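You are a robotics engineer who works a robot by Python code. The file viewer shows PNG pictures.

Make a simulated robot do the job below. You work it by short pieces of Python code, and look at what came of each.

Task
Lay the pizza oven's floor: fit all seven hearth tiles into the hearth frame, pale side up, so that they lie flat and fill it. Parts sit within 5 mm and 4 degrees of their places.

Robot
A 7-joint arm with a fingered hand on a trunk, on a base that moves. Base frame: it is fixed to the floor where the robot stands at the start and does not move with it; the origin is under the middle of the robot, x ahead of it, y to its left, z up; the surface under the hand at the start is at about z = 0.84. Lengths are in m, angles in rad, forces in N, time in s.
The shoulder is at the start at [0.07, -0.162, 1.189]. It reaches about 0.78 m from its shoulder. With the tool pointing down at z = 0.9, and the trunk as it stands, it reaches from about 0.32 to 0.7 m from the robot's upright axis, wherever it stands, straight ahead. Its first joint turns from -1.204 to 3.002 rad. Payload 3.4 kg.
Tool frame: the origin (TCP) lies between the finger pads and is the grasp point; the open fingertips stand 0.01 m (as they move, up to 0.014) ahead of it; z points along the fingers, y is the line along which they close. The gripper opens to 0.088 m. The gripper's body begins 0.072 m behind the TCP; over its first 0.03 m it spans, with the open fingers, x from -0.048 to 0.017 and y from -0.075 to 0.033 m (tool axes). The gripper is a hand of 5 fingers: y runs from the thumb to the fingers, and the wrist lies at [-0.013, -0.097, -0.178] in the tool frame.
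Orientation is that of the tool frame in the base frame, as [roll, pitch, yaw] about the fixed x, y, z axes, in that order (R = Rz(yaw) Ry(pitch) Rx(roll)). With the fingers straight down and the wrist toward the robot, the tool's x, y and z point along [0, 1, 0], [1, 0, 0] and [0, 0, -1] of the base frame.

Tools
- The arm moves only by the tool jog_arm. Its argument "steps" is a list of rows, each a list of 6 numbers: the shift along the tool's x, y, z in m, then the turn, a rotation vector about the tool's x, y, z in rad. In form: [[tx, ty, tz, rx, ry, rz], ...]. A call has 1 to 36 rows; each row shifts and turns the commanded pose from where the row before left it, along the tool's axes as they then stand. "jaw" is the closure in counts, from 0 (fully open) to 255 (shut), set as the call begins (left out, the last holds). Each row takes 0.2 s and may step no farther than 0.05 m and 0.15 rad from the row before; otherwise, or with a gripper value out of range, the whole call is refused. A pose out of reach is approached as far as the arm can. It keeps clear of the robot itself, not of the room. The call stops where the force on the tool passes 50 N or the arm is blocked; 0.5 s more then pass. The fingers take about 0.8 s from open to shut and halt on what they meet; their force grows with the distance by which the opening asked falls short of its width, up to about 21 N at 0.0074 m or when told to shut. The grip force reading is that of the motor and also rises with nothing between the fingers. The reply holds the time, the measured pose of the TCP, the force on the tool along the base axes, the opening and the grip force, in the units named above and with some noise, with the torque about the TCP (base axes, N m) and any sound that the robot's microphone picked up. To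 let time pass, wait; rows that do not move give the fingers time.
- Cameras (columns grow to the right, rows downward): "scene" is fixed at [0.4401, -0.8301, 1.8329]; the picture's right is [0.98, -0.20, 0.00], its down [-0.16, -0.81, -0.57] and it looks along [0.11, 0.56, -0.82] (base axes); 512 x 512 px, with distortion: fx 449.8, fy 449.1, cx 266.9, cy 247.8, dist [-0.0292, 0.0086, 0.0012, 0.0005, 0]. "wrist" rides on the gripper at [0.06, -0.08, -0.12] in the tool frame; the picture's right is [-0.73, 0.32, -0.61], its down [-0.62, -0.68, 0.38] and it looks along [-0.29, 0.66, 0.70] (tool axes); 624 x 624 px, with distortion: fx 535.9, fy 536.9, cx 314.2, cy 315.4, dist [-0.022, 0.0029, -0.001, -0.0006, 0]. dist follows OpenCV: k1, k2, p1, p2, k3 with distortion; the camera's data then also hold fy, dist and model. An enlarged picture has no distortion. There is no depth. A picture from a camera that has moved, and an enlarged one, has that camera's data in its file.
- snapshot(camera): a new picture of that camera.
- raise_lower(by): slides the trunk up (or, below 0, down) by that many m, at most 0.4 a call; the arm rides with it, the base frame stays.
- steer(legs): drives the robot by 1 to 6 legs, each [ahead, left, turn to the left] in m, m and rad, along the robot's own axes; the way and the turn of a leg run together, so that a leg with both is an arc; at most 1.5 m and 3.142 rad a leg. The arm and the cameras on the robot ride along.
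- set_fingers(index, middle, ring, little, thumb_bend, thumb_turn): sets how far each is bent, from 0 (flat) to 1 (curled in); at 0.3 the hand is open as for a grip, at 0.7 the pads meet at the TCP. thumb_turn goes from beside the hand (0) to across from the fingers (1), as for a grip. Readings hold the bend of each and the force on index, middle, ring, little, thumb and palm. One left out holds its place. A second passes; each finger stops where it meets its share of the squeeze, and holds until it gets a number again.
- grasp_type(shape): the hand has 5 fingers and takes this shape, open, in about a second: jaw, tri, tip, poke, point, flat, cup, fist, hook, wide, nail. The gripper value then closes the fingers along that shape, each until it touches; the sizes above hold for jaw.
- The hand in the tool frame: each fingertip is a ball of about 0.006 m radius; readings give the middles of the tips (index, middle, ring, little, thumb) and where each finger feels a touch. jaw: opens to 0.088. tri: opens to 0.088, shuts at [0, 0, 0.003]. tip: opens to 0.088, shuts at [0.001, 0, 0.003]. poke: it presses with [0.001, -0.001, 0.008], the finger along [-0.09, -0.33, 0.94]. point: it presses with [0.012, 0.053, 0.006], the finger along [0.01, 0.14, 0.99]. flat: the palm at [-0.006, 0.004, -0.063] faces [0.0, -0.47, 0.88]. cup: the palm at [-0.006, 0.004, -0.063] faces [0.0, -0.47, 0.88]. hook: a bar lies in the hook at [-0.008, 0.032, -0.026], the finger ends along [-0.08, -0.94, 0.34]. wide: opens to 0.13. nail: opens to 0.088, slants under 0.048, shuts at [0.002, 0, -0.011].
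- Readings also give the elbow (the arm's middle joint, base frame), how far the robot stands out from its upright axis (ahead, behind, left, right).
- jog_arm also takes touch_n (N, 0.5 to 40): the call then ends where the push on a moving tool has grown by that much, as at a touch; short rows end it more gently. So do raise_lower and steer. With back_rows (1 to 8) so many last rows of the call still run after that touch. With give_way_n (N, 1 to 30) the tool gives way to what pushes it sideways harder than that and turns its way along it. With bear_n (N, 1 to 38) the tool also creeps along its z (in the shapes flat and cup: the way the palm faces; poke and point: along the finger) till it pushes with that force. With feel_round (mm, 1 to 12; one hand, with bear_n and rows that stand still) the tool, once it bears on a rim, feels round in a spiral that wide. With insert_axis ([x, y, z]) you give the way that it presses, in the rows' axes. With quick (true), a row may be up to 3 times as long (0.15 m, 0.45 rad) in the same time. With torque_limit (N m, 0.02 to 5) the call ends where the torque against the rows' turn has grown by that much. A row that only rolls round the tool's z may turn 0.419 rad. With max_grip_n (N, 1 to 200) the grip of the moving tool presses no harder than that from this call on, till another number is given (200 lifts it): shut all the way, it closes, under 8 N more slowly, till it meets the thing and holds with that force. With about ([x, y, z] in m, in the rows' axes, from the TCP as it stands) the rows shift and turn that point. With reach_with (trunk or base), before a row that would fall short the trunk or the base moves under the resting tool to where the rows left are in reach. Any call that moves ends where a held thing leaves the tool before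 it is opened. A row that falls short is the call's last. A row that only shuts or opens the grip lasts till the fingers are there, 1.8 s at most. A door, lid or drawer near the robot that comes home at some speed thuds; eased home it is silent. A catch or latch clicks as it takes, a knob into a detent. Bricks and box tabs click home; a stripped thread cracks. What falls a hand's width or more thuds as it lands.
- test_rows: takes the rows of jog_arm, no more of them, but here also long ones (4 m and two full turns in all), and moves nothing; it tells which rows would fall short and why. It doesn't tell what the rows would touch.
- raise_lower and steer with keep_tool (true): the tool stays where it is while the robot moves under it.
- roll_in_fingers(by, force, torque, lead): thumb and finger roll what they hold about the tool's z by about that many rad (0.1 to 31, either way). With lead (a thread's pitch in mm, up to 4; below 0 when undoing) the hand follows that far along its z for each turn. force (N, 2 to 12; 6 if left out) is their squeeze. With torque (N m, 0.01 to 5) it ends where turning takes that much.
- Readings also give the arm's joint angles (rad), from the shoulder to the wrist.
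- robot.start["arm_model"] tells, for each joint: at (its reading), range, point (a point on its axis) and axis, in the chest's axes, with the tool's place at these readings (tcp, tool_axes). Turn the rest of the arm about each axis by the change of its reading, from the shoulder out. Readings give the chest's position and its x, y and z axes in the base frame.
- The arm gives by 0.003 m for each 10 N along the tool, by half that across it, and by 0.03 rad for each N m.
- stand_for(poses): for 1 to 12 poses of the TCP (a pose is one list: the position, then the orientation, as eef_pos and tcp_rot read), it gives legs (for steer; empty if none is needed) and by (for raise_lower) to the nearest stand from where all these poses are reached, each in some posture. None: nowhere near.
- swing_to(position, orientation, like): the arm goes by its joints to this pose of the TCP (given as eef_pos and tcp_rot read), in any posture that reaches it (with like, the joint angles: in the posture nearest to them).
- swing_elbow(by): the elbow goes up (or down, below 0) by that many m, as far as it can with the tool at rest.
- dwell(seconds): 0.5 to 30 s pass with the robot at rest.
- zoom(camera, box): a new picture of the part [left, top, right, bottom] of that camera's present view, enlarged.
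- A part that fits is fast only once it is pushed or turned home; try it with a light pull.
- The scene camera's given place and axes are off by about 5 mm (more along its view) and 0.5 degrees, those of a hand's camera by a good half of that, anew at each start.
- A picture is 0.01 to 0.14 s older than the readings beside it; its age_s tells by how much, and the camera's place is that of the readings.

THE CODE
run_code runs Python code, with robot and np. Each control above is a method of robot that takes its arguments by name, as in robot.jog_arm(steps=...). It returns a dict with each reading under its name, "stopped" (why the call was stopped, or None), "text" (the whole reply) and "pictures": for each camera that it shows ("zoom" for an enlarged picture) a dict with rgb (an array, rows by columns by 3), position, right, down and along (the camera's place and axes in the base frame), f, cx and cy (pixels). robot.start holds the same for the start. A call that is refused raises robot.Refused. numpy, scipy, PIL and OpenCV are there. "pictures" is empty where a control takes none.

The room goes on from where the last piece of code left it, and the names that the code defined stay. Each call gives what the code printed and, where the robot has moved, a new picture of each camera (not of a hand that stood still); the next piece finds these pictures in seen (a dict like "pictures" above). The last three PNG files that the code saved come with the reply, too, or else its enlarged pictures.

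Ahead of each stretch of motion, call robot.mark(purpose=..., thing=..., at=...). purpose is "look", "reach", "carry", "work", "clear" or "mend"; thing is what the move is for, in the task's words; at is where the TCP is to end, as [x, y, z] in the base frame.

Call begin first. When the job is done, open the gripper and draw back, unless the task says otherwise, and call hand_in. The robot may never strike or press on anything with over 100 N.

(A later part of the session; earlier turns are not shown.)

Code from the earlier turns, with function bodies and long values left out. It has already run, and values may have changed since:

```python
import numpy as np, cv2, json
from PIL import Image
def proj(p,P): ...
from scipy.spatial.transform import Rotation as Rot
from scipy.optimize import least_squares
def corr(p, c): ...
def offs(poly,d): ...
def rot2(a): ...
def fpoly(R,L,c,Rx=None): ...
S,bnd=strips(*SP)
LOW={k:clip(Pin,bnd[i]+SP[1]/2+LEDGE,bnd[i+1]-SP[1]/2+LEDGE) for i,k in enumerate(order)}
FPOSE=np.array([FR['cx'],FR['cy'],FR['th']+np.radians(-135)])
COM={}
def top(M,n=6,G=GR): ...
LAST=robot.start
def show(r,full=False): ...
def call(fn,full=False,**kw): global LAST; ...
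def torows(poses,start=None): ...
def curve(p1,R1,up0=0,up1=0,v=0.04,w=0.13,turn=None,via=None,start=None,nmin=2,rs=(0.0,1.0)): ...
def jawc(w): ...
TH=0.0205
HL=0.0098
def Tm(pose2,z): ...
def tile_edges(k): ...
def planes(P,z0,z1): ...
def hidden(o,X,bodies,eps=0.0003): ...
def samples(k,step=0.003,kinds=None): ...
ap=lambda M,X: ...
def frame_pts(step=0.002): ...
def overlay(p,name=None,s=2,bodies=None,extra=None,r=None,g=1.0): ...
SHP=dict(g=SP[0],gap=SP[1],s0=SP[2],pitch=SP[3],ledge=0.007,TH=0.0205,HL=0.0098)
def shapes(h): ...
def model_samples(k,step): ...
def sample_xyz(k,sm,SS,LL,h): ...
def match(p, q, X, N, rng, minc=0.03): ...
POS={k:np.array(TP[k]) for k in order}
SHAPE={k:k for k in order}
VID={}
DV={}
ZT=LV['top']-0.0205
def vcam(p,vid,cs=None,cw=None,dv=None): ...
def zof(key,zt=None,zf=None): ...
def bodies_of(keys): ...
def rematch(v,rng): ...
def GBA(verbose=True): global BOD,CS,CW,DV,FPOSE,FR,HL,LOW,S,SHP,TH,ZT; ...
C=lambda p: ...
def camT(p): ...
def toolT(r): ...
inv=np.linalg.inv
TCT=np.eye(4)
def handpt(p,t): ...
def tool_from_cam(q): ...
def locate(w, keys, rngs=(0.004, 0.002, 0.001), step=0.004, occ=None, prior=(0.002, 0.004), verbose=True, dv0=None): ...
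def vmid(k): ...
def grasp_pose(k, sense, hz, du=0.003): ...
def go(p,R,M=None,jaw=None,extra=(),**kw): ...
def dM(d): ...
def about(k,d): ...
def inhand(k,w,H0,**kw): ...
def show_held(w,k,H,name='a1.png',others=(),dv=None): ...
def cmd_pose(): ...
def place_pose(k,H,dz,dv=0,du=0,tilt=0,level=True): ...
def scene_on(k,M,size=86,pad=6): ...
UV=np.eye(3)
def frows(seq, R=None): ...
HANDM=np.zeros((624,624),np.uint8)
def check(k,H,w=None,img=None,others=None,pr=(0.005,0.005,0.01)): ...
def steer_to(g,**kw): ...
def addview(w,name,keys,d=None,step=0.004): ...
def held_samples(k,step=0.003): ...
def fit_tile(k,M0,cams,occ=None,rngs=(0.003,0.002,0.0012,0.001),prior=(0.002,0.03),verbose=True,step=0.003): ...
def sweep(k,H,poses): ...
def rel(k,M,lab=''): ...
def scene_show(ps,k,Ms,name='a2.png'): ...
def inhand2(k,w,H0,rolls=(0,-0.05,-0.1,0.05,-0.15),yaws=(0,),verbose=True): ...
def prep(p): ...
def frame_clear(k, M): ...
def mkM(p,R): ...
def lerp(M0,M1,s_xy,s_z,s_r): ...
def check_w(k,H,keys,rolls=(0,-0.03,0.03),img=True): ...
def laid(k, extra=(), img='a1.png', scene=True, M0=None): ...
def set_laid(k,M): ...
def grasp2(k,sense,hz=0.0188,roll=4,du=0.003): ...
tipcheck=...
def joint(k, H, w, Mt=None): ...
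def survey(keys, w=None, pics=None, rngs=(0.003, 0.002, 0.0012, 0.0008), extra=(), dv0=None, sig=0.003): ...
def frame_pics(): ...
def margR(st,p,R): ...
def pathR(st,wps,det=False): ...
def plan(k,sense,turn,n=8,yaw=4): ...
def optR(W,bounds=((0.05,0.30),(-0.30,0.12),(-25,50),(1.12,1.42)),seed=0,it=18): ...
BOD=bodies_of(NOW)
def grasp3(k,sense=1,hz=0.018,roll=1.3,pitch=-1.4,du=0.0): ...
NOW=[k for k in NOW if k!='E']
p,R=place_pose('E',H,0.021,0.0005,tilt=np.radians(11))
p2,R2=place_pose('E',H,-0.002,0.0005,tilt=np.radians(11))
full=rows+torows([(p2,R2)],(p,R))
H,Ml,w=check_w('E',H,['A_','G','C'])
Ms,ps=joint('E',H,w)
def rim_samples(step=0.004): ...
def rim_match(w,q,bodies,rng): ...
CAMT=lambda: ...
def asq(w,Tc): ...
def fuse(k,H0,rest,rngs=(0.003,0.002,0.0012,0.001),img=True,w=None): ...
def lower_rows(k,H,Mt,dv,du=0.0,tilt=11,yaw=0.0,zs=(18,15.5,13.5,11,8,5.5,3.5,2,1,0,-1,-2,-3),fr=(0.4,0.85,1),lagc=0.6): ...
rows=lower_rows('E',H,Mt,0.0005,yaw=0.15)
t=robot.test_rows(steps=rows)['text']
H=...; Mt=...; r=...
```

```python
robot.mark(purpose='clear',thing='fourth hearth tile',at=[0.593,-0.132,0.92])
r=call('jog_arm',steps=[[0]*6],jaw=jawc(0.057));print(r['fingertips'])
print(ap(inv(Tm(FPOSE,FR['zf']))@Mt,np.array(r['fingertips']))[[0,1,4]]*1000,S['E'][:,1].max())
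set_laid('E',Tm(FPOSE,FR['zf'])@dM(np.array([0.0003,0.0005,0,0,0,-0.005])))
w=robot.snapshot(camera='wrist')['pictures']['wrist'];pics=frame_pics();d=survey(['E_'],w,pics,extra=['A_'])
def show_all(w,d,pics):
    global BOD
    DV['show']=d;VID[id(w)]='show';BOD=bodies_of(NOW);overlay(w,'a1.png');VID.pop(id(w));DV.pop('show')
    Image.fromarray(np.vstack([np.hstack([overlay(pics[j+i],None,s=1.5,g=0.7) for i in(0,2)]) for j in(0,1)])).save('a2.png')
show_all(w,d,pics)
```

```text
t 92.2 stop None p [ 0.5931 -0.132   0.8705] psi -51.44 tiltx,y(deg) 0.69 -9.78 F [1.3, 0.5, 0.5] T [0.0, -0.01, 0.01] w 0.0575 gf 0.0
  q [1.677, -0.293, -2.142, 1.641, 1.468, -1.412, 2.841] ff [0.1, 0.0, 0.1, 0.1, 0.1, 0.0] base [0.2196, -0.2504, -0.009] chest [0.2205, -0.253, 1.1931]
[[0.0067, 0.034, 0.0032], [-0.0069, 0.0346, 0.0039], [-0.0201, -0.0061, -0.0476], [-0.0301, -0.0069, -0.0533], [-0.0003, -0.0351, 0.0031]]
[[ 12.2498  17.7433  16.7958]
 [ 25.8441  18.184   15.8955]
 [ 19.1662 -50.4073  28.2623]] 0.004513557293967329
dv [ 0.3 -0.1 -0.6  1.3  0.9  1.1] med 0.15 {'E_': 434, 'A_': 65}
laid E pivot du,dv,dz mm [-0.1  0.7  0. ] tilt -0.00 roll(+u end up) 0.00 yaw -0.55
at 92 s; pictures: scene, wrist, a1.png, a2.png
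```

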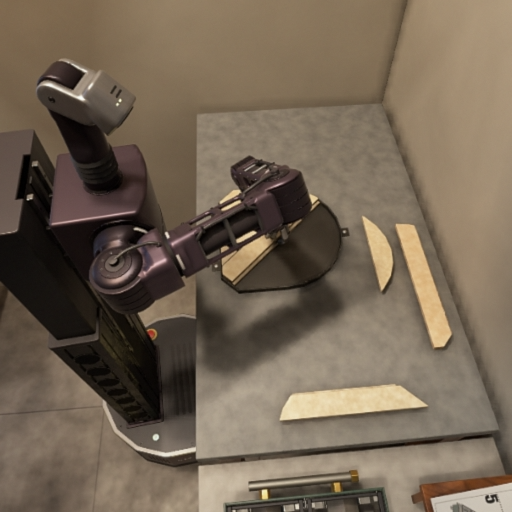

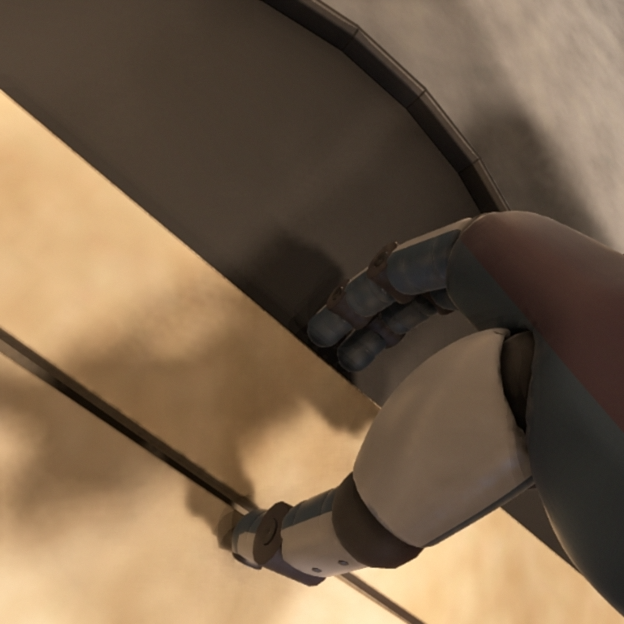

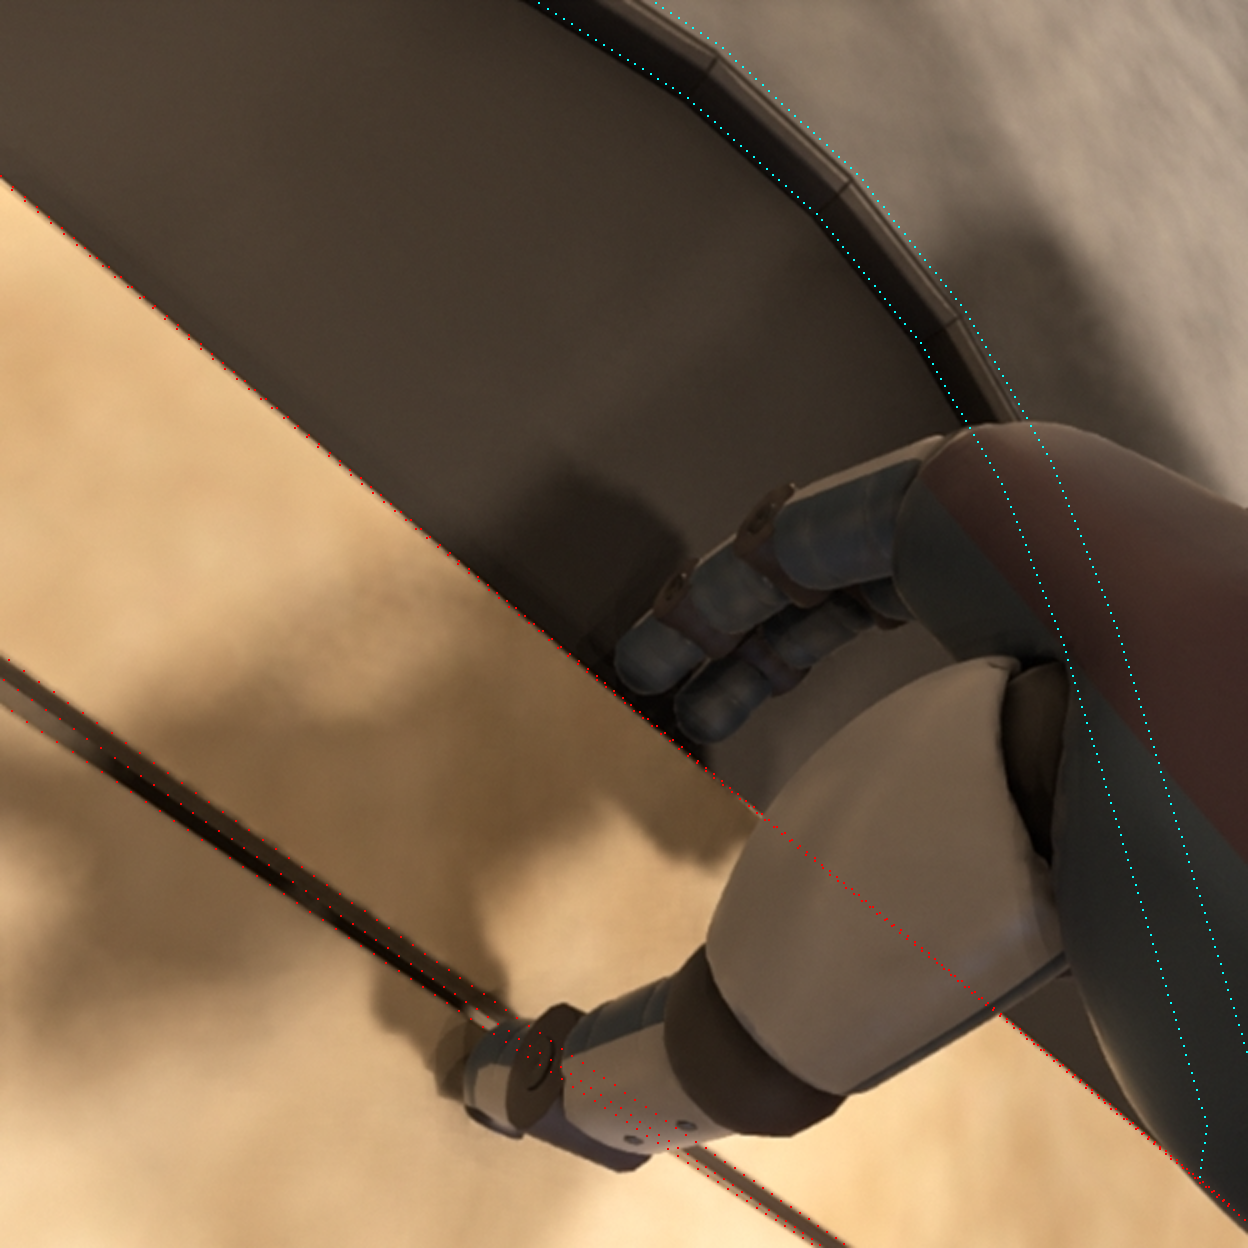

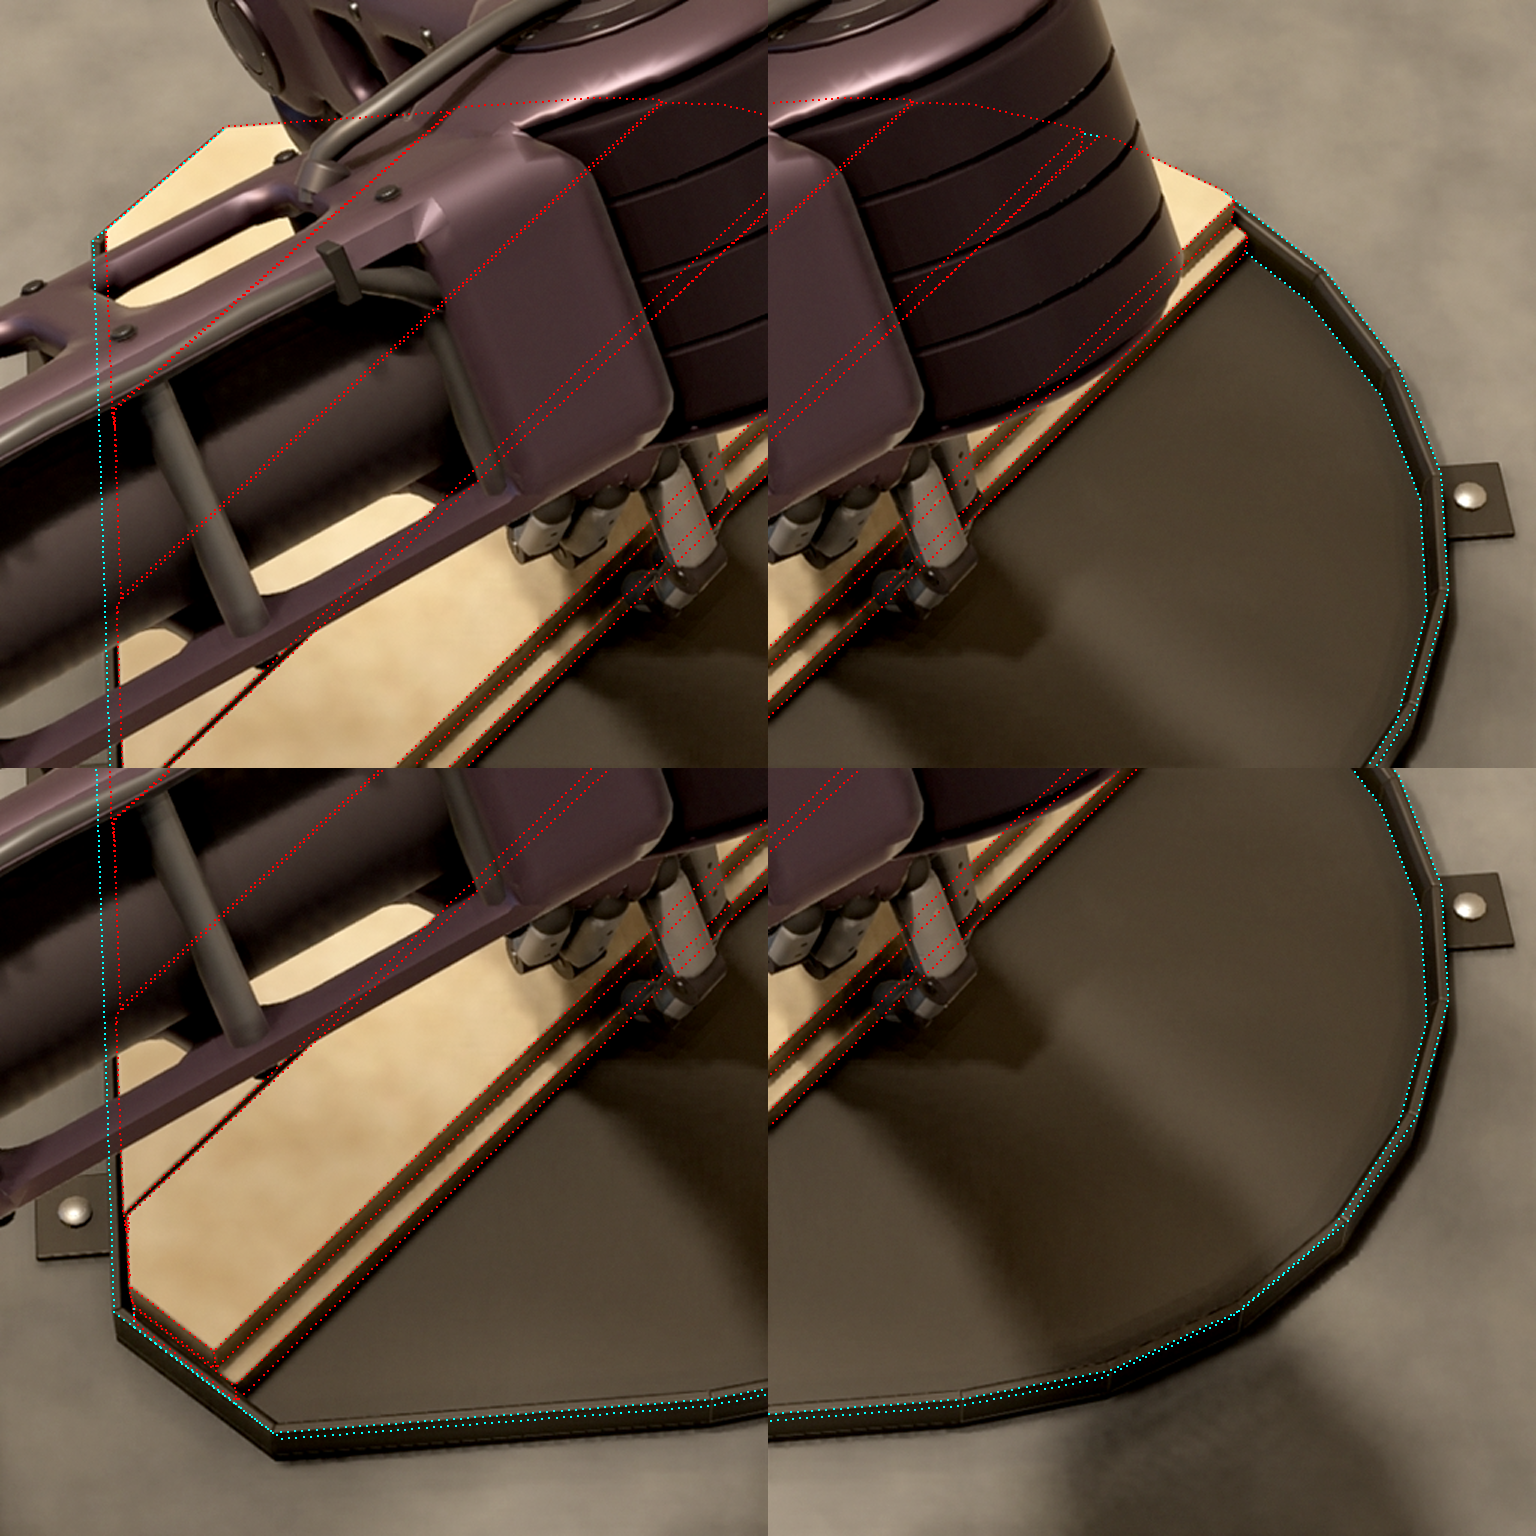

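```python
robot.mark(purpose='work',thing='fourth hearth tile',at=[0.586,-0.123,0.871])
r=call('jog_arm',steps=frows([(0,-v,0.04*v) for v in (3,3,2,1.5,1.2,1,1,1)]),touch_n=8);print(r.get('touch'))
set_laid('E',Tm(FPOSE,FR['zf'])@dM(np.array([0.0,-0.002,0,0,0,0.002])))
w=robot.snapshot(camera='wrist')['pictures']['wrist'];pics=frame_pics();d=survey(['E_'],w,pics,extra=['A_']);show_all(w,d,pics)
```

```text
t 94.1 stop None p [ 0.5862 -0.1229  0.8708] psi -51.45 tiltx,y(deg) 0.63 -9.67 F [3.5, -2.7, -1.0] T [-0.01, -0.02, 0.04] w 0.0582 gf 0.0
  q [1.679, -0.332, -2.143, 1.627, 1.485, -1.412, 2.861] ff [2.3, 2.1, 0.1, 0.0, 0.0, 0.1] base [0.2197, -0.2504, -0.009] chest [0.2207, -0.2538, 1.1958]
[[0.0083, 0.0312, 0.0036], [-0.0061, 0.0326, 0.0039], None, None, None]
dv [-1.2  0.6  0.9 -0.1 -0.4 -1.2] med 0.15 {'E_': 525, 'A_': 97}
laid E pivot du,dv,dz mm [-0.5 -2.5  0. ] tilt -0.00 roll(+u end up) 0.00 yaw 0.20
at 94 s; pictures: scene, wrist, a1.png, a2.png
```

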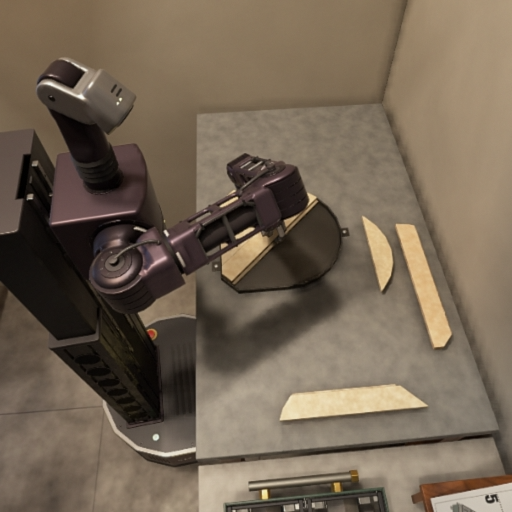

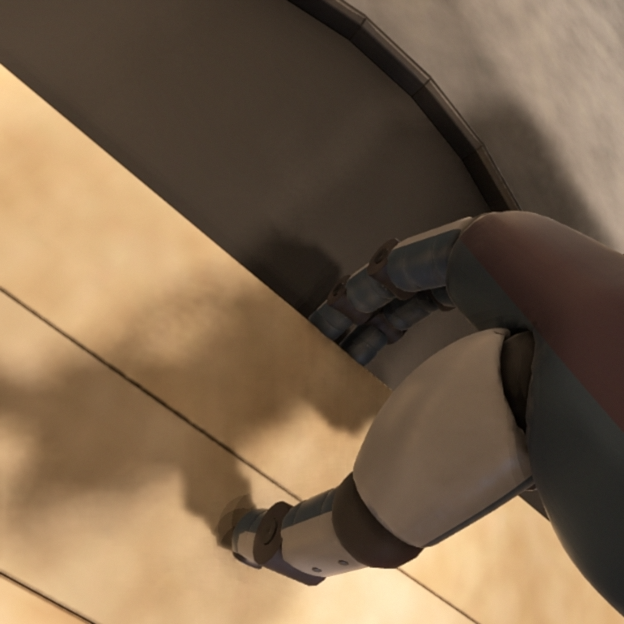

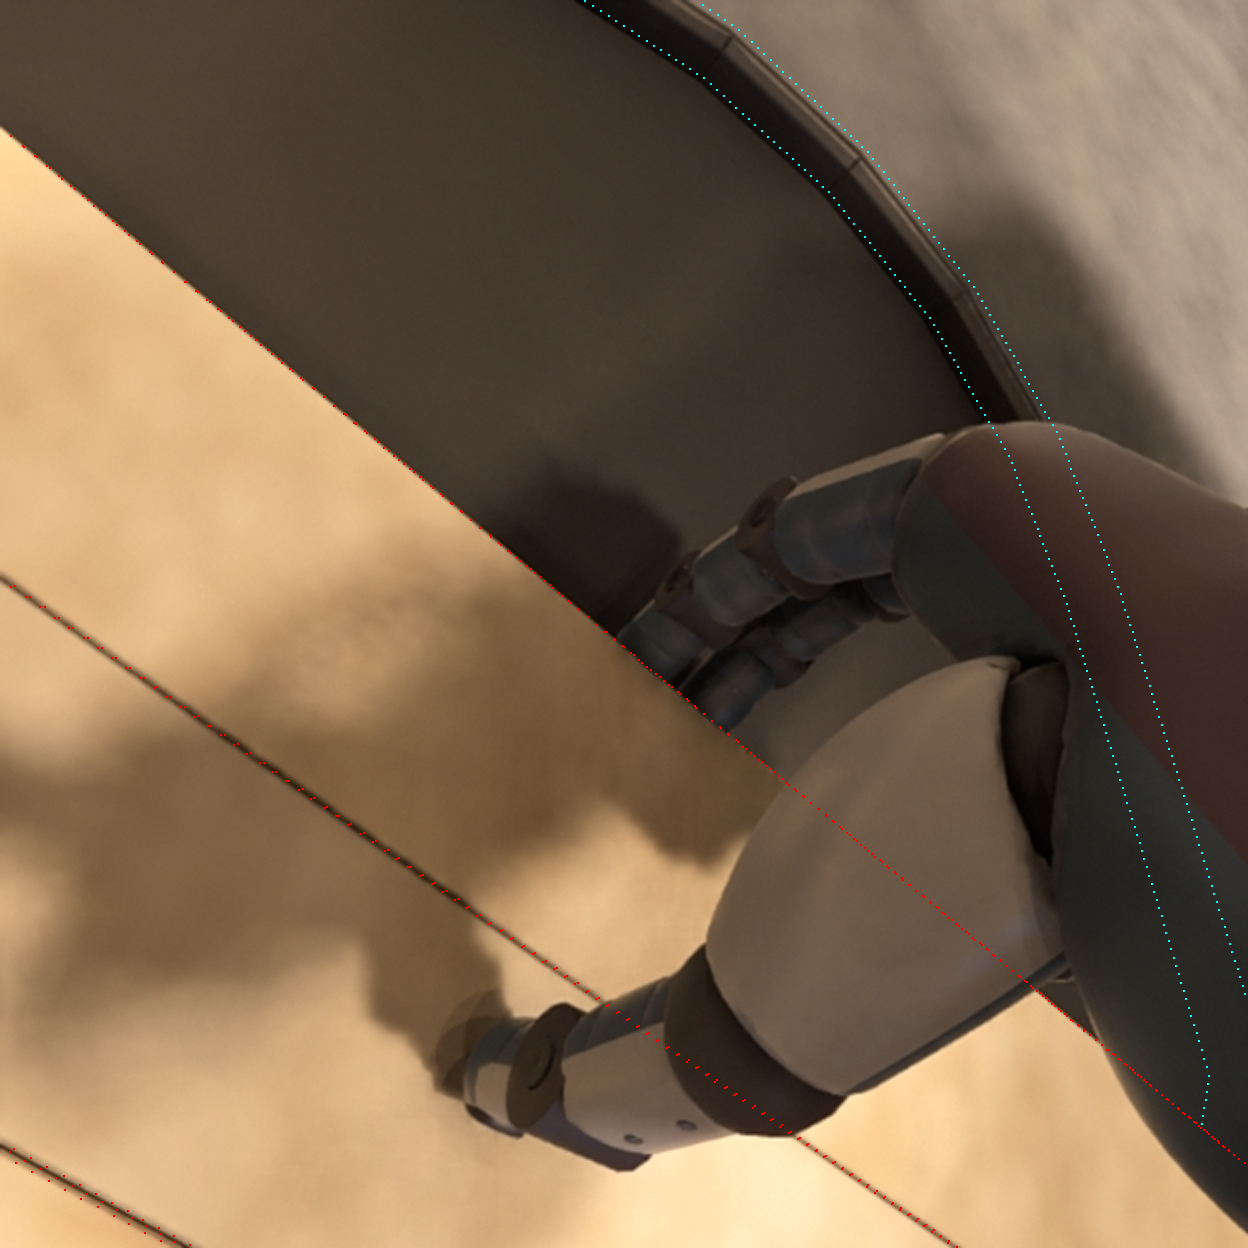

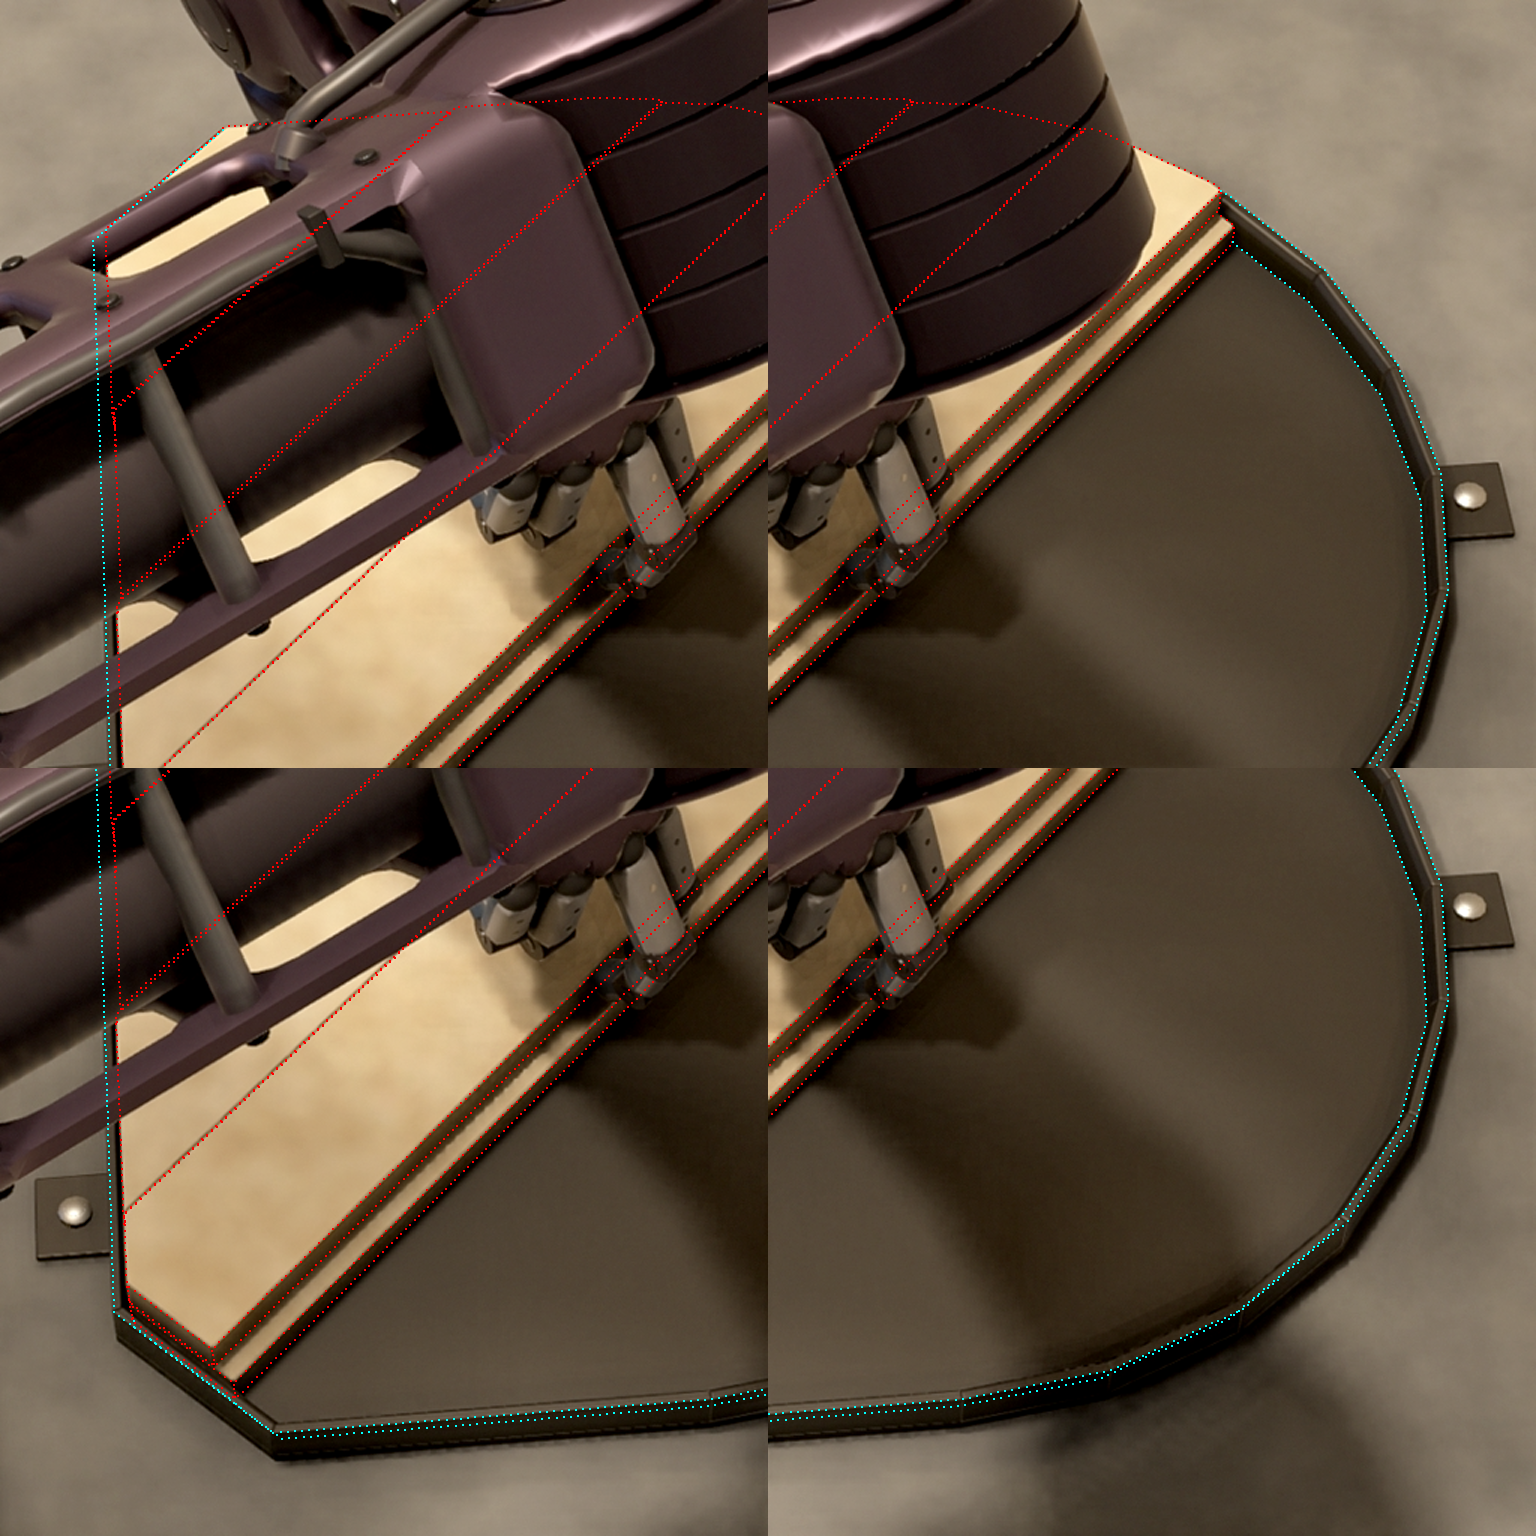

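```python
def reach_rows(k,hz=0.0178,turn=None,v=0.035,du=0.0,**kw):
    p,R=grasp3(k,hz=hz,du=du,**kw);st=cmd_pose();ps_=[(st[0]+UV@np.array(x)/1000,st[1]) for x in ((0,3,0.5),(0,6,4),(0,8,13))]
    ps_+=curve(p+[0,0,0.028],R,0.05,0.05,start=ps_[-1],rs=(0.05,0.88),v=v,turn=turn)[1:-1]+[(p+[0,0,z],R) for z in (0.025,0.016,0.008,0.003,0.0,0.0)]
    return p,R,ps_,torows(ps_,st)
pD,RD,ps_,rows=reach_rows('D');print(len(rows),np.round([x[0][2] for x in ps_],3));print(robot.test_rows(steps=rows)['text'])
Hh=inv(mkM(pD,RD))@Tm(POS['D'],ZT);p2,R2=place_pose('D',Hh,0,0,tilt=np.radians(11))
print(robot.test_rows(steps=torows([ps_[3],ps_[len(ps_)//2],(pD+[0,0,0.03],RD),(pD,RD),(pD+[0,0,0.045],RD),(p2+[0,0,0.03],R2),(p2,R2)],cmd_pose()))['text'])
stn=(*LAST['chest position'][:2],0.008,LAST['chest position'][2]);m,Q=margR(stn,pD,RD);print(m.max(),None if Q is None else Q[m.argmax()])
```

```text
22 [0.873 0.876 0.885 0.904 0.912 0.917 0.921 0.923 0.924 0.924 0.924 0.922 0.919 0.915 0.907 0.897 0.886 0.877 0.869 0.864 0.861 0.861]
every row is in reach
fingertips at the last pose, as now bent (base frame): [[0.972, -0.34, 0.857], [0.97, -0.355, 0.857], [0.926, -0.365, 0.906], [0.924, -0.374, 0.91], [0.901, -0.34, 0.856]]
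every row is in reach
fingertips at the last pose, as now bent (base frame): [[0.654, -0.194, 0.861], [0.642, -0.203, 0.861], [0.61, -0.186, 0.917], [0.603, -0.192, 0.922], [0.604, -0.144, 0.873]]
0.18813184880408257 [ 1.0813 -0.0973 -0.0517  0.4381 -0.1598 -0.8672  0.2952]
at 94 s; pictures: scene, wrist
```

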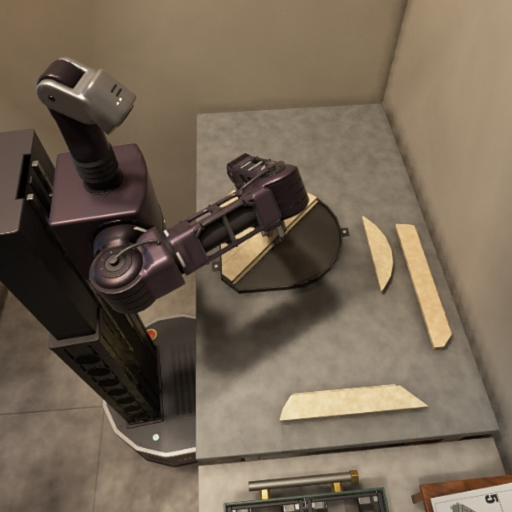

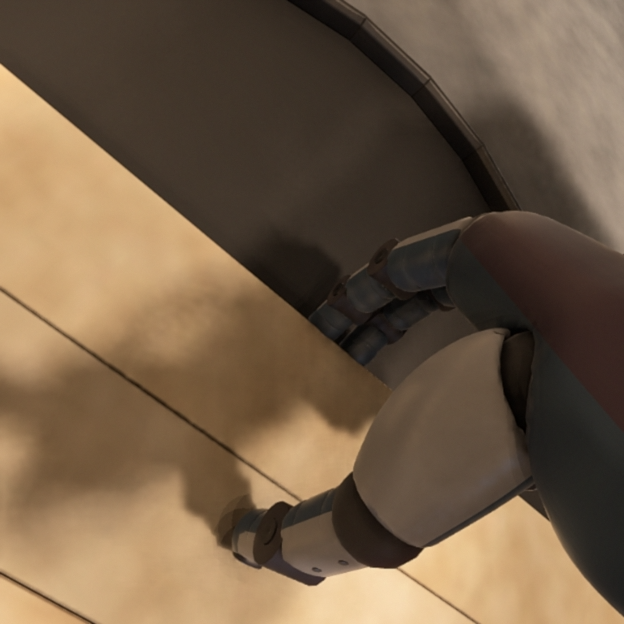

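```python
pD,RD,ps_,rows=reach_rows('D',hz=0.0190)
robot.mark(purpose='reach',thing='fifth hearth tile',at=[float(x) for x in pD])
r=call('jog_arm',steps=rows,jaw=jawc(0.065));print(r['fingertips'],pD);w,M,d=tipcheck('D',['D'])
```

```text
t 98.6 stop None p [ 0.9353 -0.344   0.8595] psi -6.14 tiltx,y(deg) 1.20 1.01 F [0.0, 0.1, -0.2] T [0.02, -0.01, 0.0] w 0.0648 gf 0.1
  q [1.354, 0.04, -1.932, 0.387, 1.414, -0.654, 0.71] ff [0.0, 0.0, 0.0, 0.1, 0.0, 0.0] base [0.2196, -0.2504, -0.009] chest [0.2201, -0.2535, 1.1928]
[[0.008, 0.0382, 0.0031], [-0.0083, 0.0377, 0.004], [-0.0213, -0.006, -0.0475], [-0.0305, -0.0065, -0.0515], [-0.0004, -0.0393, 0.0021]] [ 0.9356 -0.3435  0.8617]
locate dv [-0.4  0.5 -0.  -0.3 -0.3 -0.1] n {'D': 50} med 0.02 sd [1.6 1.4 0.9 3.7 3.8 1.9] tool [ 0.935  -0.3437  0.86  ]
vision depth of tips mm [  5.    6.3 -44.2 -48.    5.5] top centre in tool [ 0.3  0.7 -2.7] yaw -0.0
reading depth of tips mm [  5.5   6.8 -43.7 -47.5   6. ] top centre in tool [ 0.6  0.3 -3.2] yaw -0.0
camera depth of tips mm [  4.5   5.8 -44.7 -48.5   5. ] top centre in tool [ 0.3  0.1 -2.2] yaw -0.0
at 99 s; pictures: scene, wrist
```

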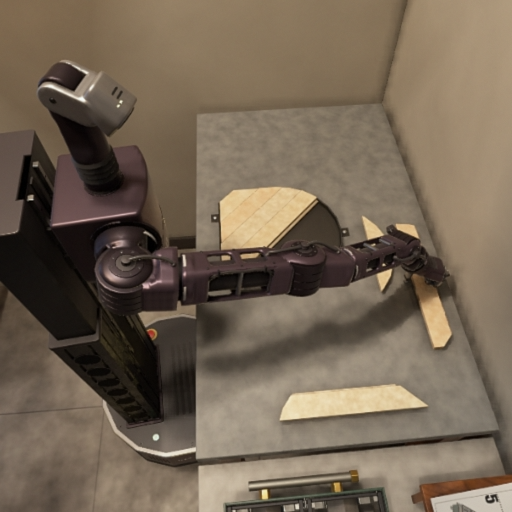

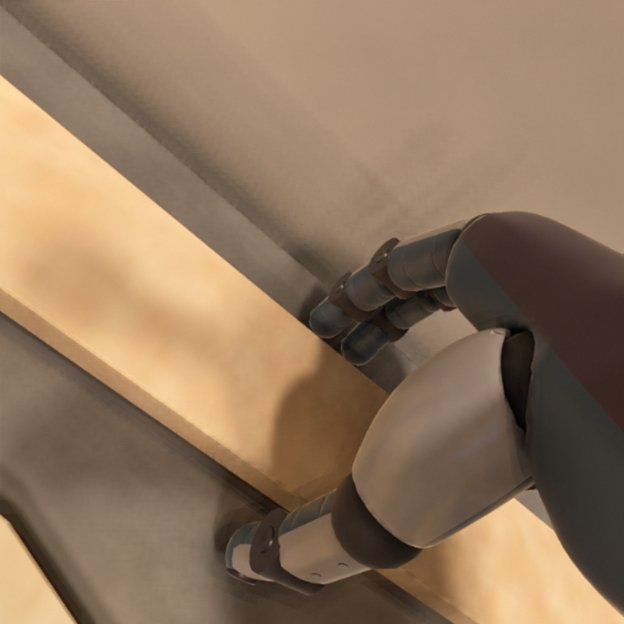

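```python
def close_lift(k,row0,keys,lift=(1.5,2.5,4,6,8,8,5),name='',at=None,minw=0.036,ask=0.030):
    global NOW
    r=call('jog_arm',steps=[row0]+[[0]*6]*5,jaw=jawc(ask));print(r['fingertips'],r.get('touch'),r.get('mean force'))
    w,M,d=tipcheck(k,keys);H=inv(M)@Tm(POS[k],ZT);ff=r['finger forces'];tp=np.array(r['fingertips']);dep=TH-ap(inv(H),tp)[[0,1,4],2]
    if not(ff[4]>15 and min(ff[:2])>5 and dep.min()>0.0038 and r['mean force'][2]<2.6 and r['grip_width']>minw): print('NOT LIFTED');return H,w
    robot.mark(purpose='carry',thing=name,at=at)
    r=call('jog_arm',steps=frows([(0,0,z) for z in lift]));print(r['fingertips'],r.get('touch'));NOW=[x for x in NOW if x!=k]
    w=robot.snapshot(camera='wrist')['pictures']['wrist'];H=inhand2(k,w,H,rolls=(0,-0.03,0.03))
    Ms,ps=joint(k,H,w);print(ap(inv(toolT(LAST))@Ms,np.r_[COM[k][0],vmid(k),TH]),(inv(toolT(LAST))@Ms)[:3,0],'world u axis',Ms[:3,0]);show_held(w,k,H,others=NOW);return H,w
H,w=close_lift('D',[0,0.0005,-0.0005,0,0,0],['D'],name='fifth hearth tile',at=[0.625,-0.168,0.872])
```

```text
t 100.5 stop None p [ 0.9364 -0.3435  0.8604] psi -6.55 tiltx,y(deg) 1.26 1.18 F [-1.6, -1.7, -0.2] T [-0.03, -0.03, -0.06] w 0.0406 gf 20.5
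  q [1.342, 0.016, -1.915, 0.328, 1.433, -0.651, 0.663] ff [8.9, 10.1, 0.0, 0.0, 20.7, 0.0] base [0.2196, -0.2504, -0.009] chest [0.2198, -0.2537, 1.1928]
[[0.0085, 0.0262, 0.003], [-0.0078, 0.0289, 0.0041], [-0.0206, -0.0061, -0.0547], [-0.0304, -0.0062, -0.0583], [-0.0002, -0.0299, 0.0025]] [[0.0074, 0.0231, 0.0022], [-0.0043, 0.0299, 0.0097], None, None, [-0.0004, -0.0253, 0.0022]] [-1.36, -0.37, 0.05]
locate dv [ 0.7 -1.4  0.8  1.1  0.8 -4.5] n {'D': 48} med 0.04 sd [1.9 1.6 1.  4.2 4.1 2. ] tool [ 0.9379 -0.3446  0.8602]
vision depth of tips mm [  4.9   6.2 -51.6 -55.1   5.7] top centre in tool [ 0.9 -2.3 -2.6] yaw 0.05
reading depth of tips mm [  4.6   6.  -51.7 -55.1   5.5] top centre in tool [-0.1 -0.7 -2.4] yaw 0.4
camera depth of tips mm [  5.5   6.8 -50.9 -54.3   6.4] top centre in tool [ 1.  -0.4 -3.2] yaw 0.25
t 103.0 stop None p [ 0.9369 -0.3429  0.8949] psi -6.25 tiltx,y(deg) 1.09 1.07 F [-0.6, 0.1, -6.5] T [0.06, 0.03, 0.01] w 0.0384 gf 21.0
  q [1.452, 0.12, -1.946, 0.585, 1.353, -0.723, 0.833] ff [10.5, 8.6, 0.0, 0.0, 19.1, 0.0] base [0.2196, -0.2504, -0.009] chest [0.2231, -0.2542, 1.1933]
[[0.0068, 0.0269, 0.0036], [-0.0072, 0.0281, 0.0045], [-0.0207, -0.0036, -0.0546], [-0.0313, -0.0026, -0.0588], [0.0001, -0.029, 0.0015]] [[0.0068, 0.0237, 0.0036], [-0.0079, 0.0229, 0.0029], None, None, [-0.0005, -0.0258, 0.0032]]
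score 93  top centre in tool [ 0.9 -1.1 -1.2] u axis [-1.     -0.0028 -0.0027] normal [ 0.0027  0.016  -0.9999]
fit D n [57, 168] med 0.07 d [ 0.6  0.4 -0.6] [-0.54  0.09  0.07]
[ 0.0003 -0.0007 -0.0006] [-1.     -0.0016 -0.0011] world u axis [-0.1102 -0.9938 -0.018 ]
at 103 s; pictures: scene, wrist, a1.png
```

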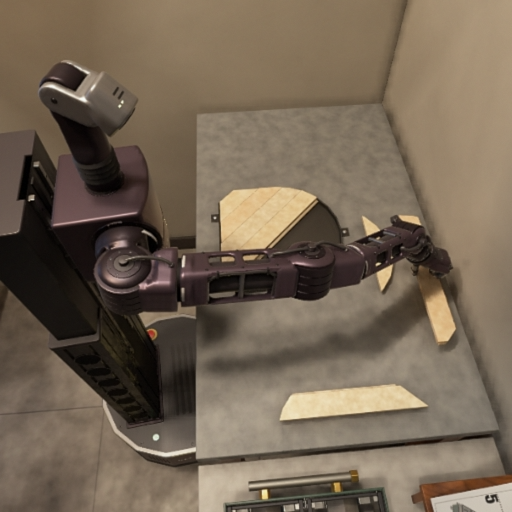

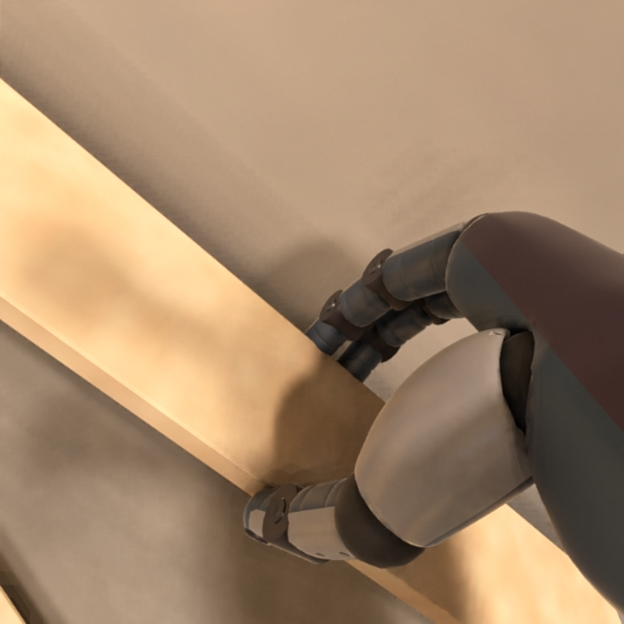

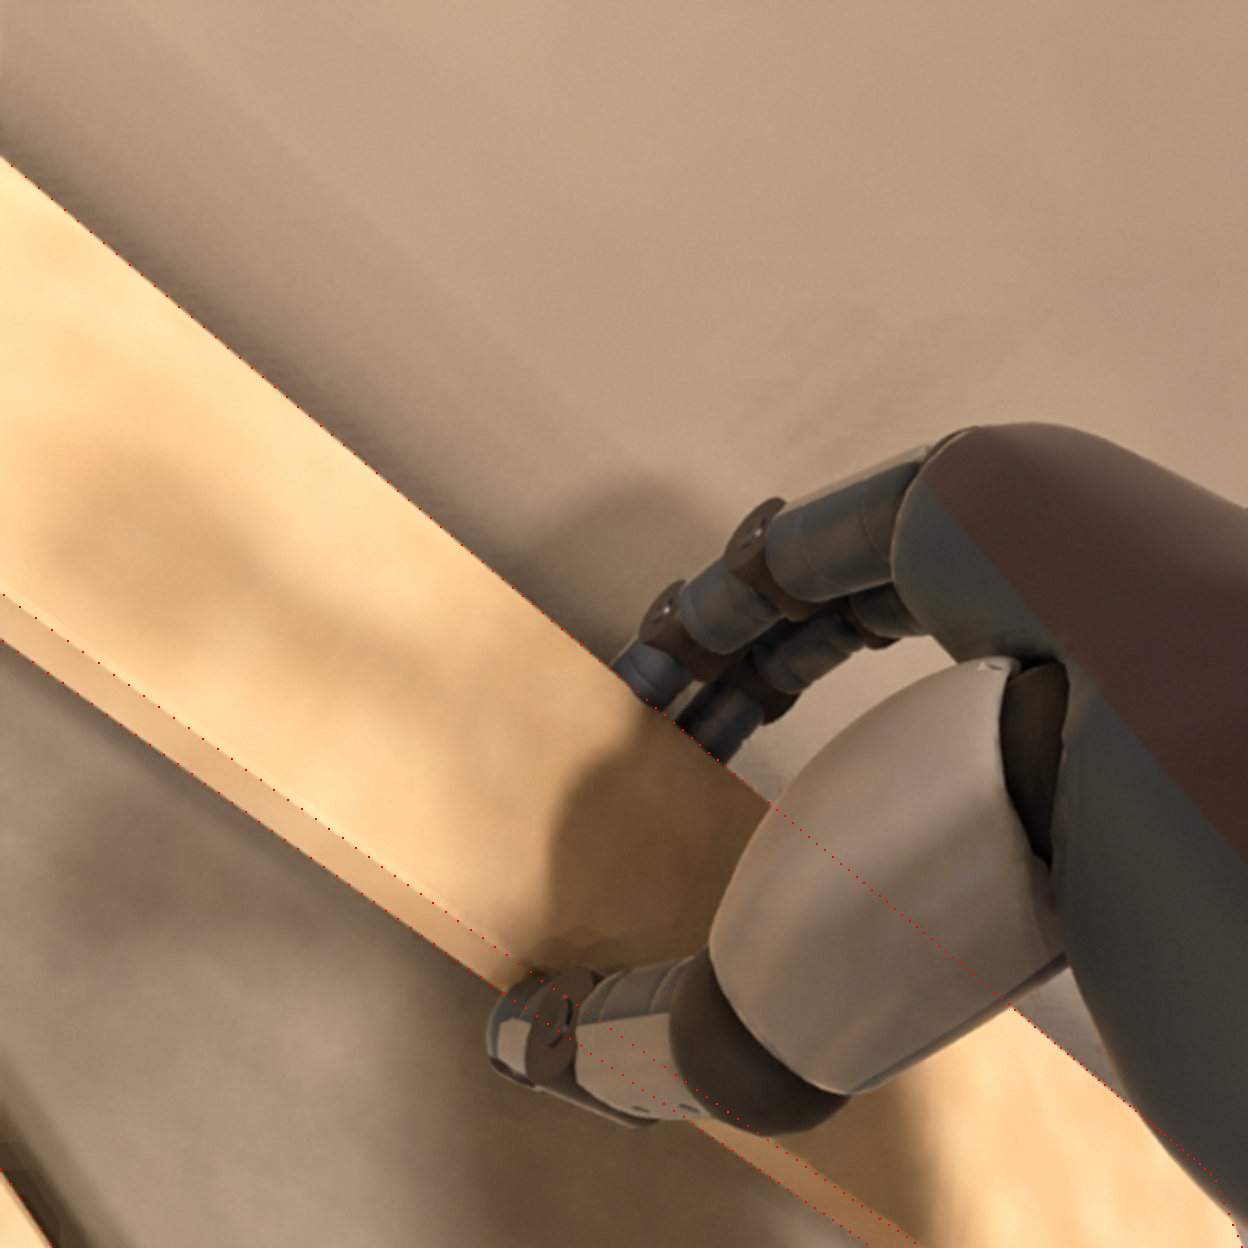

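```python
def carry(k,H,dv,turn,rs,name,rest,v=0.028,w=0.1,tilt=10.8,up0=0.04,du=0.0,hover=0.020):
    p,R=place_pose(k,H,hover,dv,du,tilt=np.radians(tilt));p2,R2=place_pose(k,H,-0.002,dv,du,tilt=np.radians(tilt))
    st=cmd_pose();ps_=curve(p,R,up0,0.04,v=v,w=w,start=st,rs=rs,turn=np.radians(turn));sweep(k,H,ps_)
    rows=torows(ps_,st);t=robot.test_rows(steps=rows+torows([(p2,R2)],(p,R)))['text'];print(len(rows),t);return rows,p2,t.startswith('every')
rows,p2,ok=carry('D',H,-0.0012,-45,(0.25,0.92),'fifth hearth tile',['E_'])
```

```text
wall [ 40  55  79 102 121 136 150 163 174 184 194 205 216 229 245 258 261] 
height [38 46 52 55 58 59 59 59 58 57 55 53 50 46 39 31 24] north 426
17 every row is in reach
fingertips at the last pose, as now bent (base frame): [[0.647, -0.188, 0.86], [0.636, -0.198, 0.859], [0.612, -0.19, 0.923], [0.605, -0.197, 0.927], [0.607, -0.15, 0.871]]
at 103 s; pictures: scene, wrist
```

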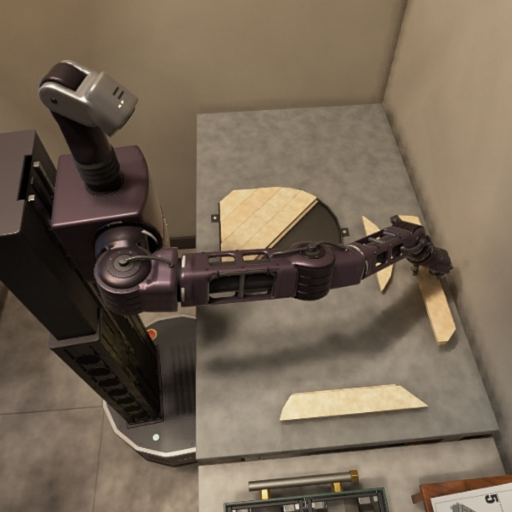

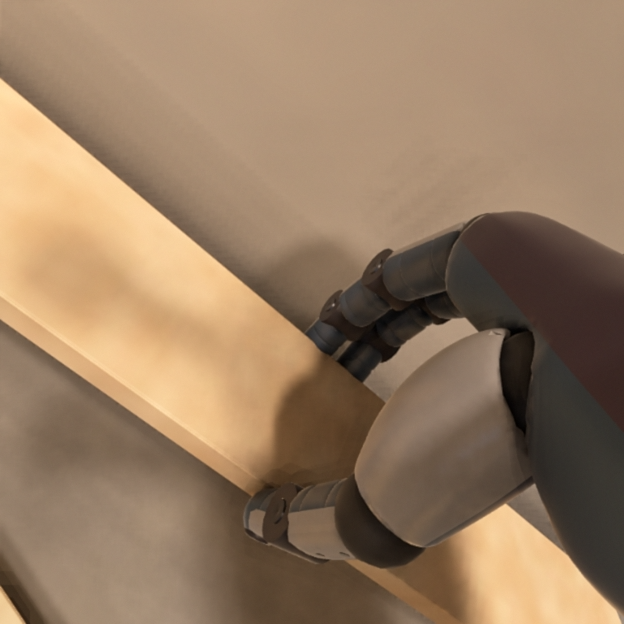

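```python
robot.mark(purpose='carry',thing='fifth hearth tile',at=[float(x) for x in p2])
r=call('jog_arm',steps=rows);print(r.get('touch'))
H,Mt,Mf=fuse('D',H,['E_'])
```

```text
t 107.5 stop None p [ 0.6266 -0.1709  0.8902] psi -50.94 tiltx,y(deg) 0.57 -10.07 F [-0.3, -0.4, -7.8] T [0.03, 0.01, -0.02] w 0.0379 gf 21.2
  q [1.733, -0.138, -2.124, 1.717, 1.443, -1.408, 2.752] ff [10.7, 8.5, 0.1, 0.1, 17.8, 0.1] base [0.2196, -0.2504, -0.009] chest [0.2213, -0.2525, 1.1899]
[[0.0083, 0.0236, 0.0028], [-0.0087, 0.0246, 0.0031], None, None, [0.0005, -0.0255, 0.0033]]
n held [91, 67, 124, 84, 101] fixed [85, 41] med 0.13 x [-0.9  0.4 -0.2 -1.3 -1.6 -0.9  0.6  0.3 -0.4  2.4 -0.7 -0.1]
 top centre in tool [ 0.2 -1.2 -0.1] tool-reading [0.9 1.1 0.3] cmd-tool [ 0.9 -1.4 -0.1]
FUSED D pivot du,dv,dz mm [-0.9 -0.1 18.8] tilt 10.61 roll(+u end up) -1.20 yaw 1.24
at 108 s; pictures: scene, wrist, a1.png, a2.png
```

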